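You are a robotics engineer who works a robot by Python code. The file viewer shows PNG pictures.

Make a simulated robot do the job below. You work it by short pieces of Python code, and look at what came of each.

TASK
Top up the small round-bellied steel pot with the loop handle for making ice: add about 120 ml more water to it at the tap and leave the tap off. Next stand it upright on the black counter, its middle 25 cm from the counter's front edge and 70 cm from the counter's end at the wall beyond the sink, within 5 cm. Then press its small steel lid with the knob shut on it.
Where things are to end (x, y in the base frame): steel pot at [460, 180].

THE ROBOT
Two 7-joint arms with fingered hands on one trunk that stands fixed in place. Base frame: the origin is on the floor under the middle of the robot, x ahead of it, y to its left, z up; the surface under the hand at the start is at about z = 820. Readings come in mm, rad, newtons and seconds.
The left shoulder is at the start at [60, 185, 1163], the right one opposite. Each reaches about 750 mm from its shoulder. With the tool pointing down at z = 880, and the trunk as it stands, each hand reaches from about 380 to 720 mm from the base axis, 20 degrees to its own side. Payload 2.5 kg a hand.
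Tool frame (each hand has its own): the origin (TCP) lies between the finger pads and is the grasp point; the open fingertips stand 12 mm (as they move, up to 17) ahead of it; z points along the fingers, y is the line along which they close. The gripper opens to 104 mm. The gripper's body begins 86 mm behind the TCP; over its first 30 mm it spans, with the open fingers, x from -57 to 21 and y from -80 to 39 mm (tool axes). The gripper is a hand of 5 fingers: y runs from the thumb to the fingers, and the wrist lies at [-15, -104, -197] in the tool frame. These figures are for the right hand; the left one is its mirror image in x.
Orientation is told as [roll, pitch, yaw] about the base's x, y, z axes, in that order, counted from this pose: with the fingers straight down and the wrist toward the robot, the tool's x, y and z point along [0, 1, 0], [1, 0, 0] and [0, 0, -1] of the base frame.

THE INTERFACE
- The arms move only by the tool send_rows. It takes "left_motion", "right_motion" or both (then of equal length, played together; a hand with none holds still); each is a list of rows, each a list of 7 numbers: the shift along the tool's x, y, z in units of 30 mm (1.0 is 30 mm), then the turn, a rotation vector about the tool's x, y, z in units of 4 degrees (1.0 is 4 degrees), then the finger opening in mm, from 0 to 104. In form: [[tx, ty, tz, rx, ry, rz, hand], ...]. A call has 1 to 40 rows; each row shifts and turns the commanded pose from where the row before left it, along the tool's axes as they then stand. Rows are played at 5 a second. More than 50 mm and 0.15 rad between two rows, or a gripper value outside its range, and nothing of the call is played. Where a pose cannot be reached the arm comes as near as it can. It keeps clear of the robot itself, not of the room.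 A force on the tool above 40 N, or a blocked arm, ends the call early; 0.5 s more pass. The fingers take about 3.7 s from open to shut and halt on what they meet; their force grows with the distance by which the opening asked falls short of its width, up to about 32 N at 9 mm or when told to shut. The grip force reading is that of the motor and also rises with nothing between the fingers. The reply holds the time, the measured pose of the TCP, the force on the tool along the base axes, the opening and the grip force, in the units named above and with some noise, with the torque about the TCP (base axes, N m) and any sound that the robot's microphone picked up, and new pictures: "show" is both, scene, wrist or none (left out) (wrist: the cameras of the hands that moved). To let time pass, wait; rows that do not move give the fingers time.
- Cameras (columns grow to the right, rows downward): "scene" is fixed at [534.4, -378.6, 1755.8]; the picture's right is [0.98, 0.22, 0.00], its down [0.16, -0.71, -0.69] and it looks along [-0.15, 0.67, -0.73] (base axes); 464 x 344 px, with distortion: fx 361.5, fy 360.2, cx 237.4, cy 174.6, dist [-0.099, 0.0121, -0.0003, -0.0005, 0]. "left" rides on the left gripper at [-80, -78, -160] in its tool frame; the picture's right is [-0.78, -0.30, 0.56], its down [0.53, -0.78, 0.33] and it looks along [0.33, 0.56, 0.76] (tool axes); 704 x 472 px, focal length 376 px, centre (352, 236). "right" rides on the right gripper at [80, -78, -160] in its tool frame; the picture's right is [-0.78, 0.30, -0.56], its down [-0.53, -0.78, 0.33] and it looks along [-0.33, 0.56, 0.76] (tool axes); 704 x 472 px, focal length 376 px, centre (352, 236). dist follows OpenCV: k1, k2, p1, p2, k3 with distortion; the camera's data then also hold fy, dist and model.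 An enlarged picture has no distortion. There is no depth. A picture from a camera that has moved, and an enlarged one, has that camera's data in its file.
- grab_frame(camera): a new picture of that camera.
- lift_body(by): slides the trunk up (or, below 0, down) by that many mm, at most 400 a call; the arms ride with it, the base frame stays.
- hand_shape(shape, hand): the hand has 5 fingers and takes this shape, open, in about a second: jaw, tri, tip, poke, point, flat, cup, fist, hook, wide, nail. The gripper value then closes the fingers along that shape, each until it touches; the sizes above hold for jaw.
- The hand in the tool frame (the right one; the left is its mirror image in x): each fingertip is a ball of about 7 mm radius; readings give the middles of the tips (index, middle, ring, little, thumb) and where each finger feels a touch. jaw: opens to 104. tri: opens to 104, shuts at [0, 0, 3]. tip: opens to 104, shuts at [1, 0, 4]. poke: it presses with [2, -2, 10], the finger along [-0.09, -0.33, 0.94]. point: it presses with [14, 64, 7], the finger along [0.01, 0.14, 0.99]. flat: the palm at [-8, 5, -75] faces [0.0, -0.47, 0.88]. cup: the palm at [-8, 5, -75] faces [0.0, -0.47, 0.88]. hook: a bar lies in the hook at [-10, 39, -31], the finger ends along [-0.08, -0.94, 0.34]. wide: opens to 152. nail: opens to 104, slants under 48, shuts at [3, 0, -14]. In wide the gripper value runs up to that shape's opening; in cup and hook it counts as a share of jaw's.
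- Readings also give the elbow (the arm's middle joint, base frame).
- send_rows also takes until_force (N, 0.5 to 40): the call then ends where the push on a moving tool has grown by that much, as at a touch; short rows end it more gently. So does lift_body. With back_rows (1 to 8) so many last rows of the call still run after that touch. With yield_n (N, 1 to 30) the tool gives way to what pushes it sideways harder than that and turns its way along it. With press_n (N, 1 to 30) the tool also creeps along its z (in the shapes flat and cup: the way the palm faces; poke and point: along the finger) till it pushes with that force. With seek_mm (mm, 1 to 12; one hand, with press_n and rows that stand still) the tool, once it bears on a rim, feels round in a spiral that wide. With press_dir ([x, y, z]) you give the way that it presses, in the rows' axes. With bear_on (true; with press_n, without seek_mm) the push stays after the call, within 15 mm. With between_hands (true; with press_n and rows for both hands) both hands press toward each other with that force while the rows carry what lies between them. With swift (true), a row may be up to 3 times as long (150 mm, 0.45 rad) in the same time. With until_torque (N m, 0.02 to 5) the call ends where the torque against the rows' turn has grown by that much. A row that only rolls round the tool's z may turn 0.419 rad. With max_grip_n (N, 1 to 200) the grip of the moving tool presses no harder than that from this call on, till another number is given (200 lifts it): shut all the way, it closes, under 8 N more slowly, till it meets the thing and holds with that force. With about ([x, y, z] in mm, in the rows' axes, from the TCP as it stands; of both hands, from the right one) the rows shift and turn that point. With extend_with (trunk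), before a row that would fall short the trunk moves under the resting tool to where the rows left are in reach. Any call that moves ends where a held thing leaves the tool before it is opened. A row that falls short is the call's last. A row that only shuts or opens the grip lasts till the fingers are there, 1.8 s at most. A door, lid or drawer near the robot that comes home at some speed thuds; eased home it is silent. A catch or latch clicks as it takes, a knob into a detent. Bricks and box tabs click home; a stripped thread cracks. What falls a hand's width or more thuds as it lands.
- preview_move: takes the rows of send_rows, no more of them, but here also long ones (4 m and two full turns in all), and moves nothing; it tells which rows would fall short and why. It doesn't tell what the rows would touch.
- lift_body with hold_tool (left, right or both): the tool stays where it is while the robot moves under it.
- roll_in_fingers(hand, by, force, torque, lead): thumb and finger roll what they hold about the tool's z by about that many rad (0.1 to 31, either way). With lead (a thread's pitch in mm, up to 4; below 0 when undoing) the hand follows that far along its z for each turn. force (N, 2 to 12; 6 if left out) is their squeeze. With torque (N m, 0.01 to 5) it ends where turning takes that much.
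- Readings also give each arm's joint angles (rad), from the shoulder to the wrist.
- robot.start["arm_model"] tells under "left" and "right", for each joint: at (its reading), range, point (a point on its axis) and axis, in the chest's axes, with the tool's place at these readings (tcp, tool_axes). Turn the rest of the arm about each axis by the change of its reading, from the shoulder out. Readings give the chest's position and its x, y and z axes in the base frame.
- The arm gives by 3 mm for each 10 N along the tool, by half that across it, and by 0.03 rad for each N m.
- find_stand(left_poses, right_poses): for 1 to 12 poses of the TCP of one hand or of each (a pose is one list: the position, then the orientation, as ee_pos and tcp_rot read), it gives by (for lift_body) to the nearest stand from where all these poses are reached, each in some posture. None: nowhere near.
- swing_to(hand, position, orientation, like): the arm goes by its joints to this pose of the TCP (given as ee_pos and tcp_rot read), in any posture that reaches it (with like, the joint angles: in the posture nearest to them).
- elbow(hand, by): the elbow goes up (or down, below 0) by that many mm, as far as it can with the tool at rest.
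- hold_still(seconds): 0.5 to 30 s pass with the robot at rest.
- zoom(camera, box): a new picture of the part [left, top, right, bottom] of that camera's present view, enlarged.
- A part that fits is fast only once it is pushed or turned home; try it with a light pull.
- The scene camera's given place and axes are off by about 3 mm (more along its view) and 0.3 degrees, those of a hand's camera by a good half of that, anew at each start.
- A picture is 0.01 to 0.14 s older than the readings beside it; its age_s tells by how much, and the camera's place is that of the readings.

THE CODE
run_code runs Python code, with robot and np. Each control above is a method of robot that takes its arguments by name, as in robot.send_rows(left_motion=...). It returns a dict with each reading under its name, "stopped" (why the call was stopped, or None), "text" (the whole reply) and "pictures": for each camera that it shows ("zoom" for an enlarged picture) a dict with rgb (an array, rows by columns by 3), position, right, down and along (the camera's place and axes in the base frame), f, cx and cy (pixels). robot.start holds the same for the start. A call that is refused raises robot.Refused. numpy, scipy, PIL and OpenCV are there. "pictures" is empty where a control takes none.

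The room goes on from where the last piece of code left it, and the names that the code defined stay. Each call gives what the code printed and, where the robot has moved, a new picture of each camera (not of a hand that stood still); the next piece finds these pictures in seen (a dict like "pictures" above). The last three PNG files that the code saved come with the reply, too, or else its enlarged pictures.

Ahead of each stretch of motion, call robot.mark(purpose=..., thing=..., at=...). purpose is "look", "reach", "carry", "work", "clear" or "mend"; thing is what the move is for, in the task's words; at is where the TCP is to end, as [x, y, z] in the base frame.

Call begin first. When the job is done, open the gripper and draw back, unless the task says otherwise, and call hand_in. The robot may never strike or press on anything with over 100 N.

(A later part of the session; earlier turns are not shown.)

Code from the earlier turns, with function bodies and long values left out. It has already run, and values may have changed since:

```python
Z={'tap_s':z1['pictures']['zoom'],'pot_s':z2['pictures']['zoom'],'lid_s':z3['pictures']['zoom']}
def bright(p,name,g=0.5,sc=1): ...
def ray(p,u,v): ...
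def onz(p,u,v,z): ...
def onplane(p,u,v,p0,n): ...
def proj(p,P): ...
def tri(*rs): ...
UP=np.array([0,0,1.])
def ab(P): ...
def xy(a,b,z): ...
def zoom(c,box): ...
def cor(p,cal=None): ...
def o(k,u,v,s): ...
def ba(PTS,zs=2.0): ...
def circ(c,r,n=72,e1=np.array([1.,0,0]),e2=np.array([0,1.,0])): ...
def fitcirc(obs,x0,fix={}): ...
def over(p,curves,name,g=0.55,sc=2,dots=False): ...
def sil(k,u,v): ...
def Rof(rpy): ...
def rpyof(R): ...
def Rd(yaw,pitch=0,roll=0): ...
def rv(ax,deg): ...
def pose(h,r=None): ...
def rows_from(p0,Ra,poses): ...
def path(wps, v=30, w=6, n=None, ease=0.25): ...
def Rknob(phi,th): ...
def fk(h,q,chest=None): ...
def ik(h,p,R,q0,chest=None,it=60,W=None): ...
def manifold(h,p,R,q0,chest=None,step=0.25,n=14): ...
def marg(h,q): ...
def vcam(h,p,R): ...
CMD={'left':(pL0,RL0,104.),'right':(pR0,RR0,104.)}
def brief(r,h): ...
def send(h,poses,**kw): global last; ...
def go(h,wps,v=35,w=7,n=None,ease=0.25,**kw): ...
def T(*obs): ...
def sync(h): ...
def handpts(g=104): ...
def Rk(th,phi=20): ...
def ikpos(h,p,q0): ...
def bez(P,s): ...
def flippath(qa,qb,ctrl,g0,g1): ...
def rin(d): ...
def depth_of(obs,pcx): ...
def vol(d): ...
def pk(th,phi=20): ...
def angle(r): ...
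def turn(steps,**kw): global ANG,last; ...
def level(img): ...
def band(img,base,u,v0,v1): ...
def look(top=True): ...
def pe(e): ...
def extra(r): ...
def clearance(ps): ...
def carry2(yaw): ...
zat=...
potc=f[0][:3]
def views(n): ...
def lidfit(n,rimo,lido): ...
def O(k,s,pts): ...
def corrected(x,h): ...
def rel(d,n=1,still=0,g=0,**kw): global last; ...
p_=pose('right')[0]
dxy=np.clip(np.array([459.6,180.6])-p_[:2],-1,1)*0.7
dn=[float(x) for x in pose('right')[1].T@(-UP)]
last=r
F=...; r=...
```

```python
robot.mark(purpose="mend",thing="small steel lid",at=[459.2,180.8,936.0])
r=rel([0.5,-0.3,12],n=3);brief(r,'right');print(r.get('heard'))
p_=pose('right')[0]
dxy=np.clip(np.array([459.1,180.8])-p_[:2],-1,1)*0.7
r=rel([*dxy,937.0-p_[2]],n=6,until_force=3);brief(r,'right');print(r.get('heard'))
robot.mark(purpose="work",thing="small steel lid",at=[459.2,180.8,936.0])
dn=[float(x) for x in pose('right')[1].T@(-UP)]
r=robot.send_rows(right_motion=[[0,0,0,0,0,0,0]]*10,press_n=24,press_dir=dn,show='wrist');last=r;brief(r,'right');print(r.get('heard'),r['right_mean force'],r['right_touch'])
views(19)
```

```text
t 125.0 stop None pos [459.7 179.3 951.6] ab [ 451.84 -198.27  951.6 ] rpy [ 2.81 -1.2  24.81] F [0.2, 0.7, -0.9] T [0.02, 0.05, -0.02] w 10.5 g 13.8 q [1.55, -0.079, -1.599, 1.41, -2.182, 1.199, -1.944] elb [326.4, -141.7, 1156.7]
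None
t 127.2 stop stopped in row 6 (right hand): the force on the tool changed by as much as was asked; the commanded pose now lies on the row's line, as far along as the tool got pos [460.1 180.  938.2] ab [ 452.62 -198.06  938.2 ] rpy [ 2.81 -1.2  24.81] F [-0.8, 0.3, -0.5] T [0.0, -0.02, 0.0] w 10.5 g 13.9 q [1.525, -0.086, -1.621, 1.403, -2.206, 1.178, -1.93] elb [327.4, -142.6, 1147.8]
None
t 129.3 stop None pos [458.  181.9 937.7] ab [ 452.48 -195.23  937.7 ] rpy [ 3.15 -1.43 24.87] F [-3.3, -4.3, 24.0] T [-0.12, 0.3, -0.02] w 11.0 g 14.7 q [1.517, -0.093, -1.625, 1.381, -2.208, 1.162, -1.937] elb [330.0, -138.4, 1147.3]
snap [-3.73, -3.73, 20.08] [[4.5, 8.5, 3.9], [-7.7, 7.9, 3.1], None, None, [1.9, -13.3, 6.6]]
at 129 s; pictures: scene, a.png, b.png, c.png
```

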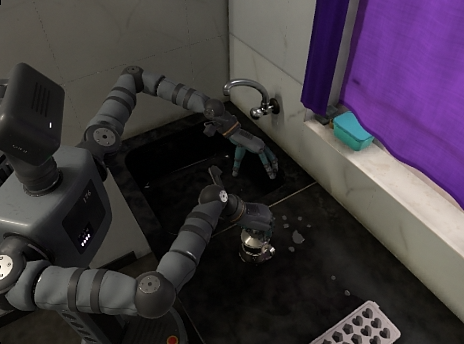

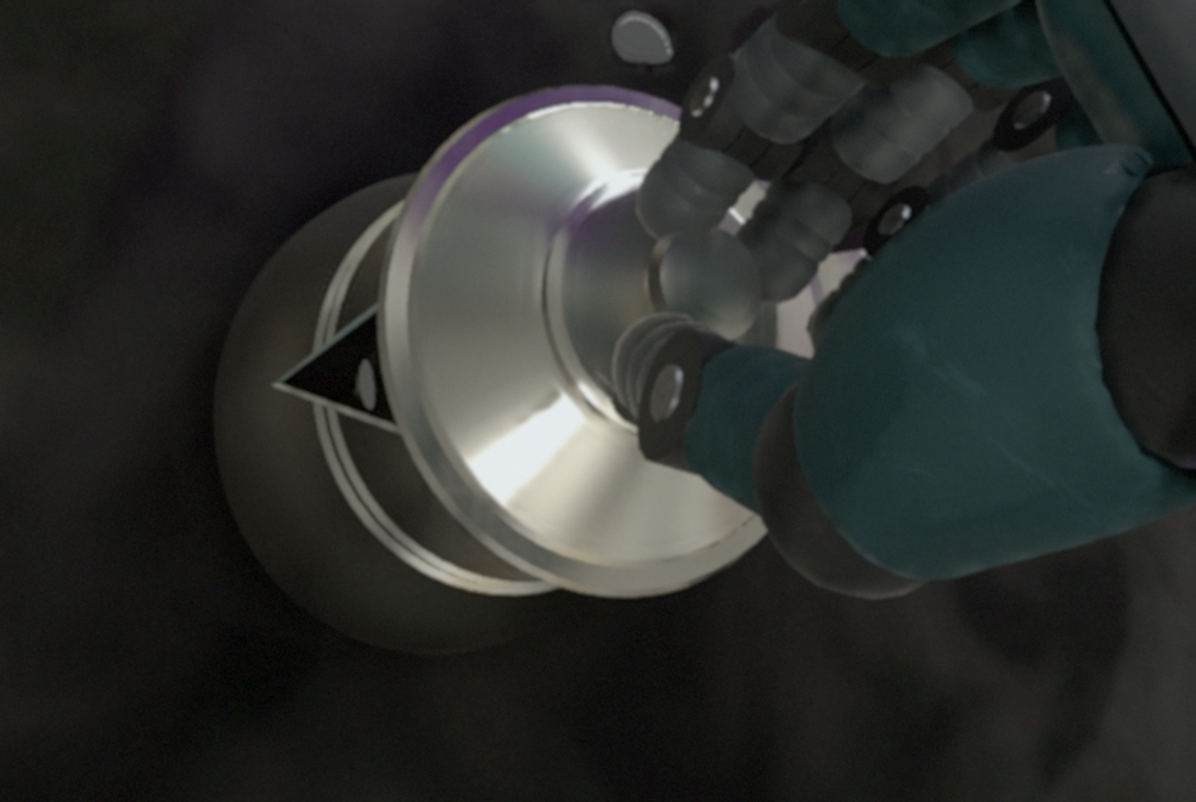

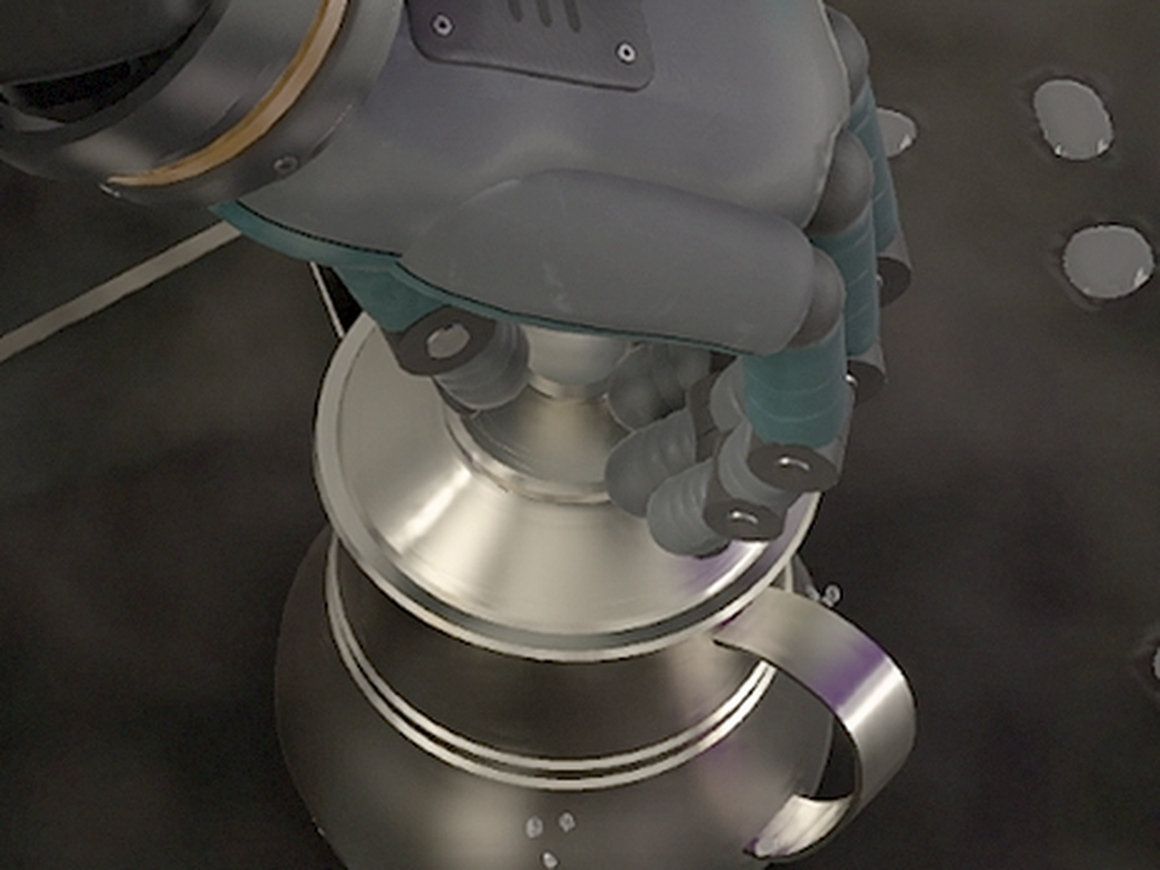

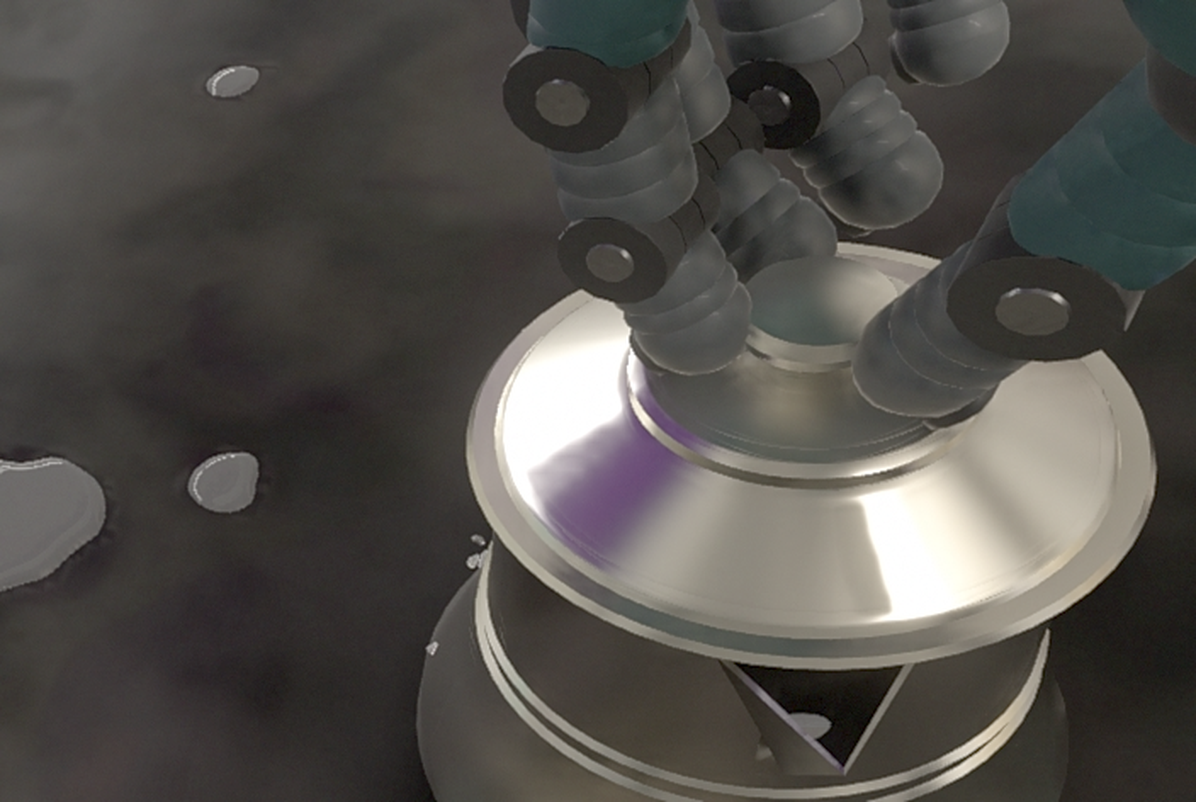

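```python
robot.mark(purpose="clear",thing="small steel lid",at=[420.,40.,1040.])
r=rel([-0.6,-0.6,10.5],n=3,still=2);print(r['right_mean force'],r['right_ee_pos'],r.get('heard'),r['stopped'])
if not r.get('heard'):
    r=robot.send_rows(right_motion=[[0,0,0,0,0,0,27]]*2,show='wrist');last=r;brief(r,'right');print(r.get('heard'),r.get('right_touch'),r['right_fingertips'])
views(20)
```

```text
[-0.95, -0.63, 5.52] [458.5, 181.9, 938.0] None None
t 132.2 stop None pos [458.8 180.6 936.9] ab [ 452.12 -196.72  936.9 ] rpy [ 2.81 -1.32 24.75] F [-0.6, -0.8, -0.3] T [-0.02, 0.05, 0.0] w 26.3 g 0.0 q [1.527, -0.084, -1.627, 1.405, -2.208, 1.176, -1.925] elb [325.4, -141.5, 1148.1]
None None [[5.6, 21.1, 4.1], [-11.5, 19.7, 3.6], [-26.8, 21.4, -0.2], [-41.3, 22.6, -12.5], [0.0, -21.8, 3.0]]
at 132 s; pictures: scene, right, a.png, b.png, c.png
```

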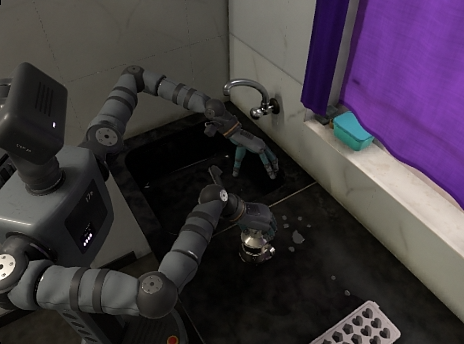

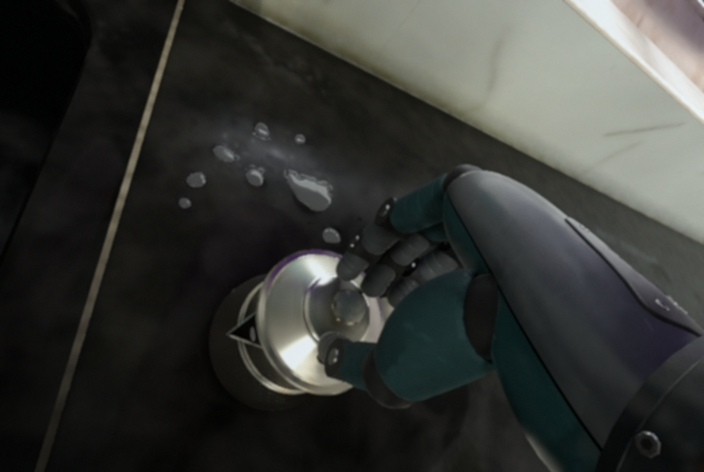

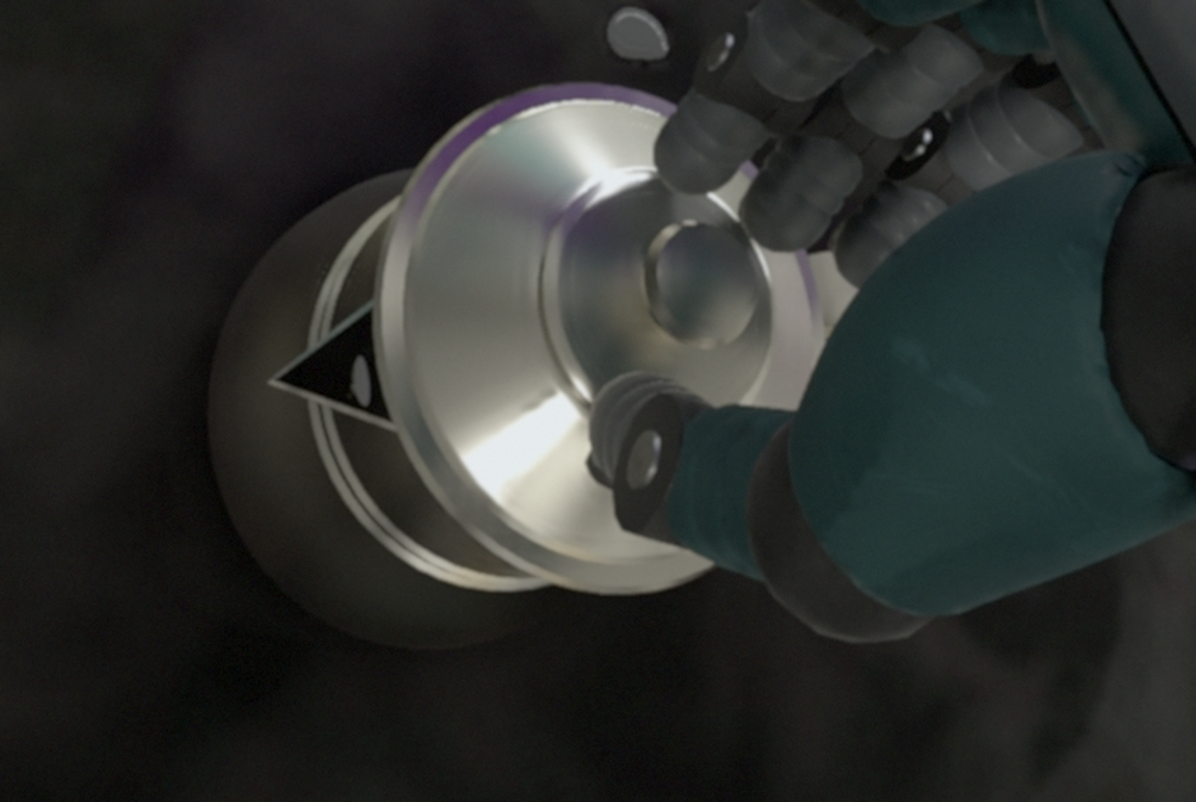

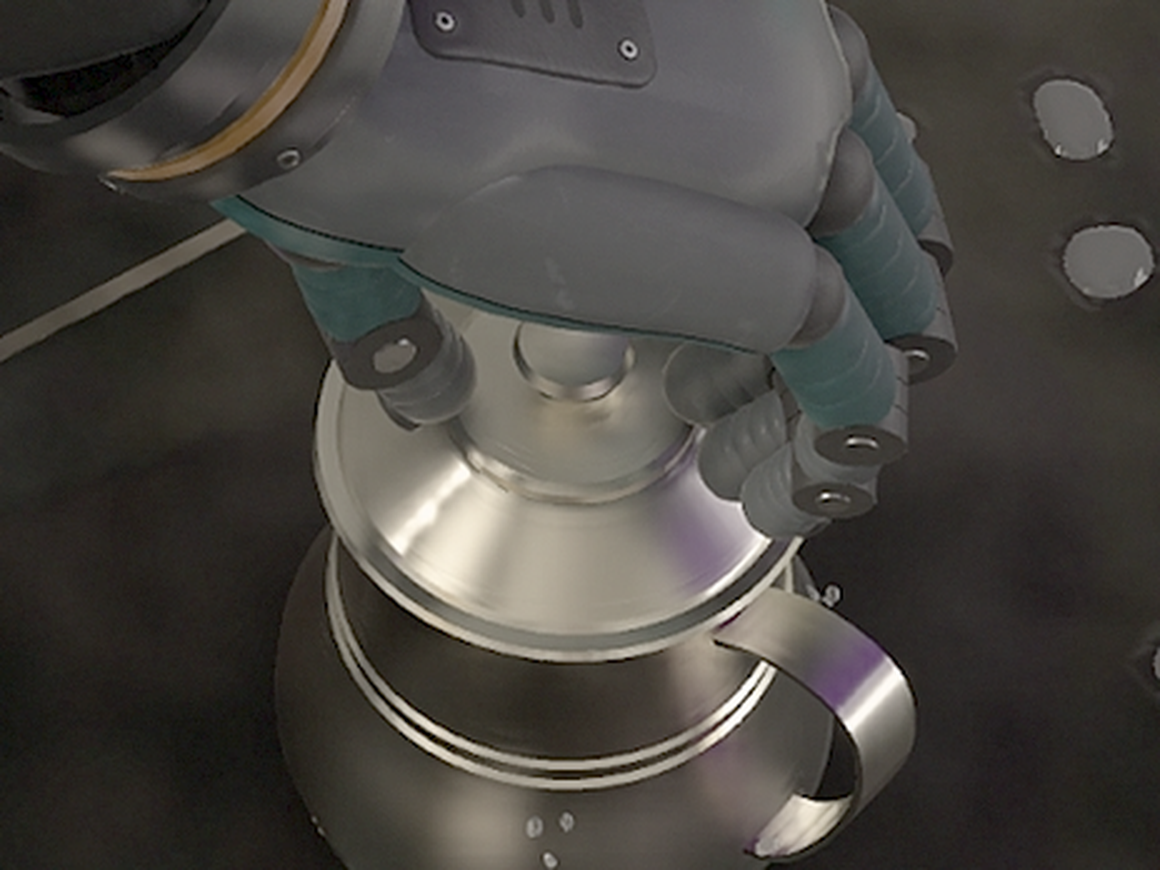

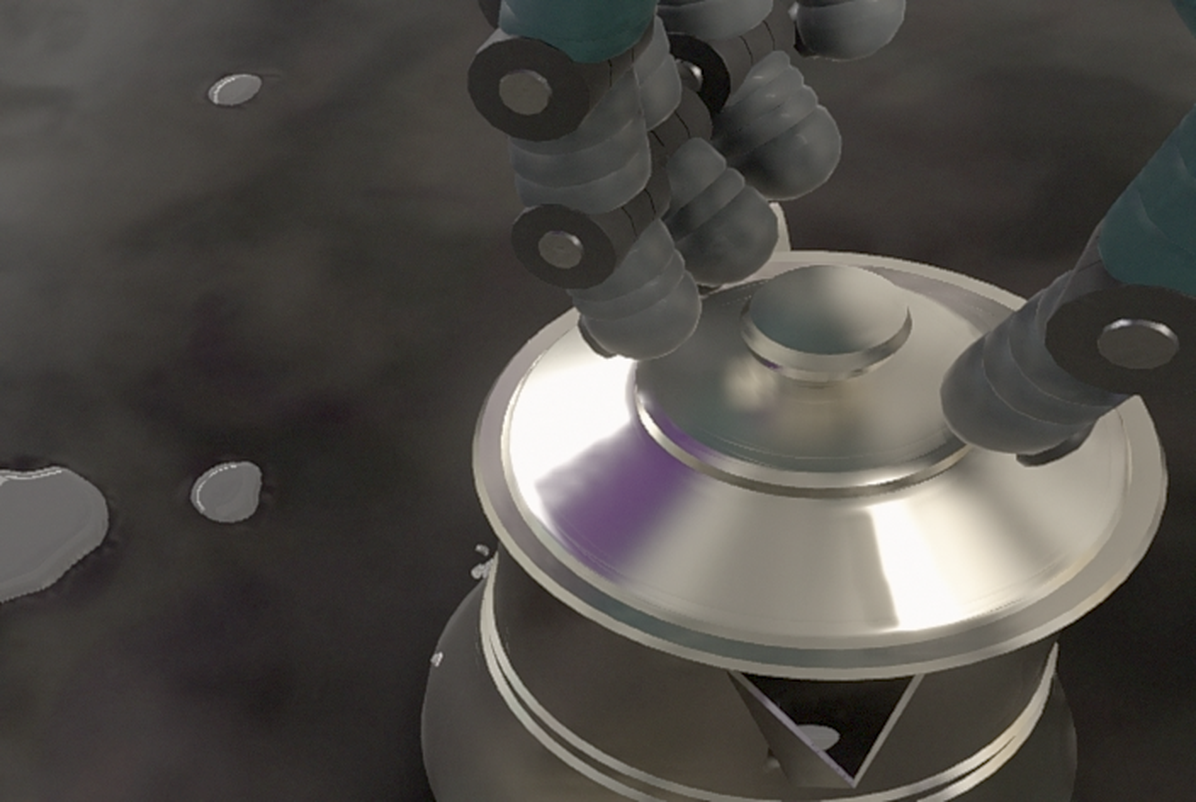

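```python
sync('right');P_,R_,_=CMD['right'];CMD['right']=(P_,R_,27)
end=np.array([390,20,1060.])
robot.mark(purpose="clear",thing="small steel lid",at=[float(x) for x in end])
r=go('right',[(P_+[0,0,40],R_,60),(end,Rd(15),104)],v=24,show='wrist');print(r.get('heard'))
Z['fin_s']=zat('scene',potc+[0,0,-10],70);Z['fin_l']=zat('left',potc+[0,0,0],280);Z['fint_s']=zoom('scene',[165,70,325,200])
ed=O('lid_l20',1.7,[(472,450),(505,370),(570,309),(820,249),(930,264),(1020,297),(1167,480)])+O('lid_s20',2.5,[(314,440),(328,370)])
print(fitcirc(ed,[460,180,910,39.9],{3:39.9}))
bright(Z['fin_s'],'a.png',0.6,2);bright(Z['fin_l'],'b.png',0.6,1.4);bright(Z['fint_s'],'c.png',0.55,2)
```

```text
t 135.2 stop None pos [ 388.6   20.6 1058. ] ab [ 289.35 -260.22 1058.  ] rpy [ 0.06  0.11 14.84] F [-0.8, 0.1, -0.1] T [-0.05, -0.04, 0.01] w 103.1 g 0.1 q [1.803, 0.415, -1.412, 2.103, -1.902, 1.587, -1.719] elb [307.6, -274.9, 1220.7]
None
(array([460.15, 178.35, 911.97,  39.9 ]), np.float64(0.3711341991553897))
at 135 s; pictures: scene, right, a.png, b.png, c.png
```

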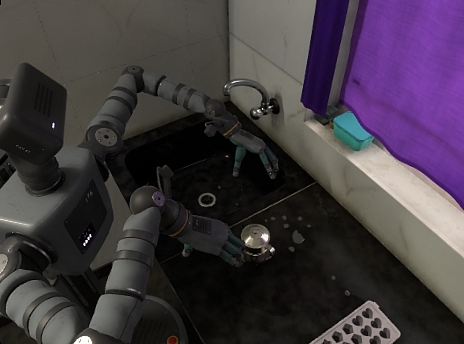

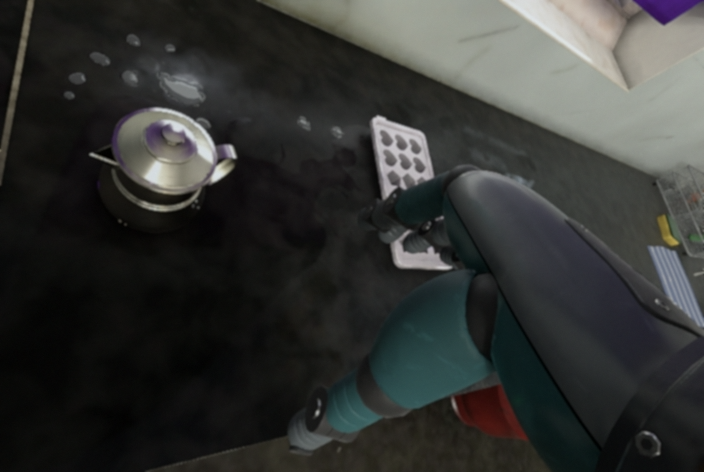

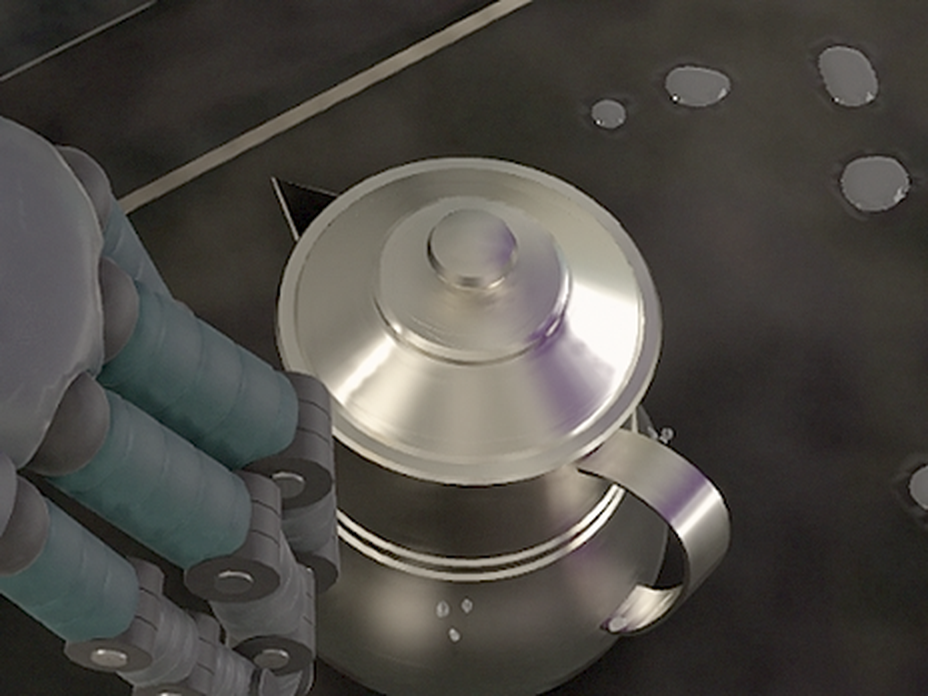

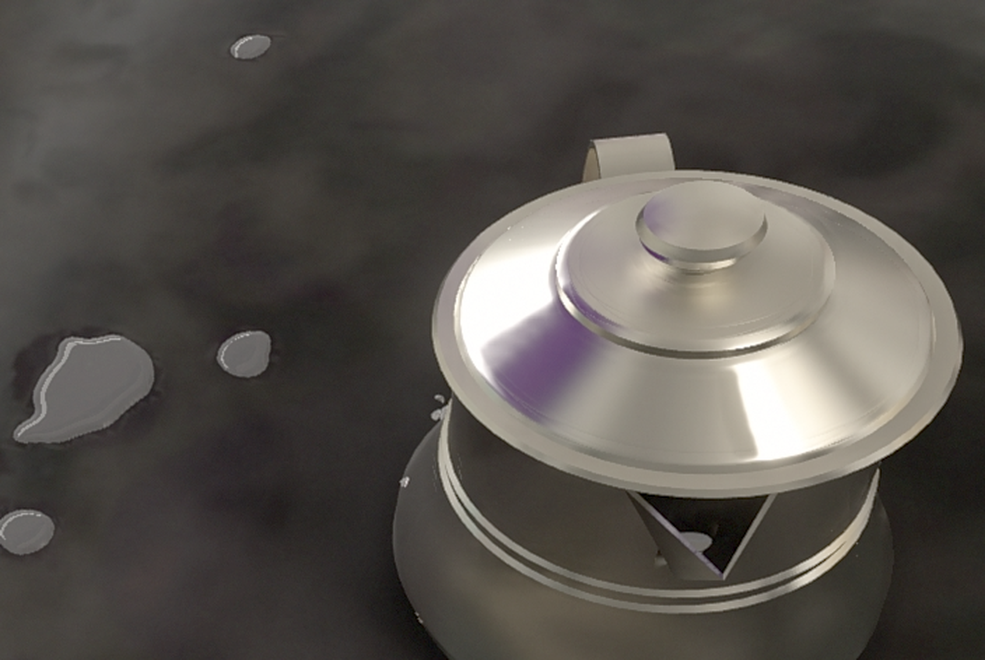

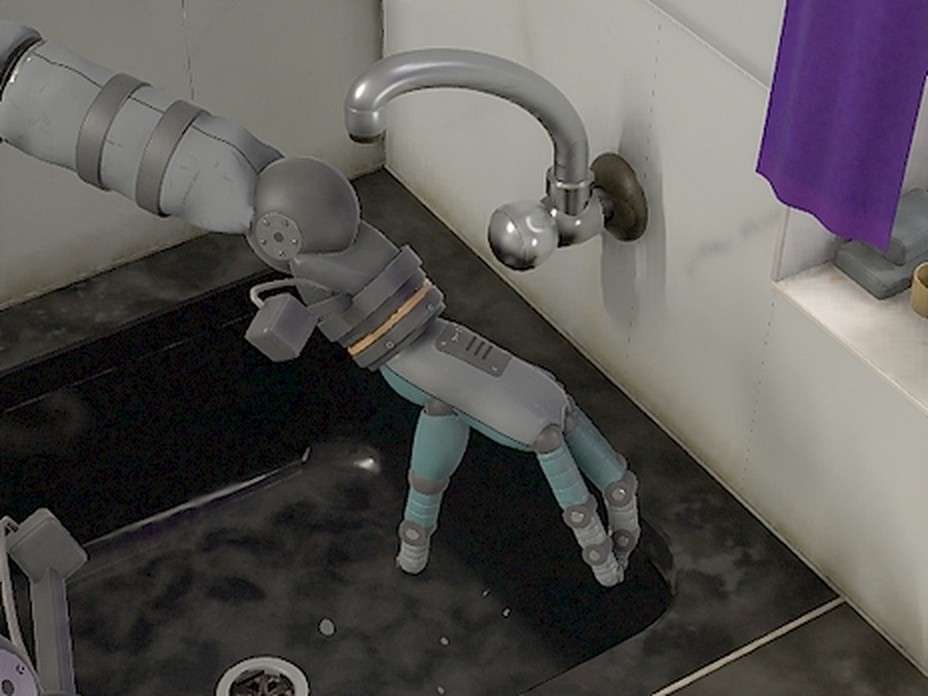

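Request:
hand_in()

```text
Handed in.
```

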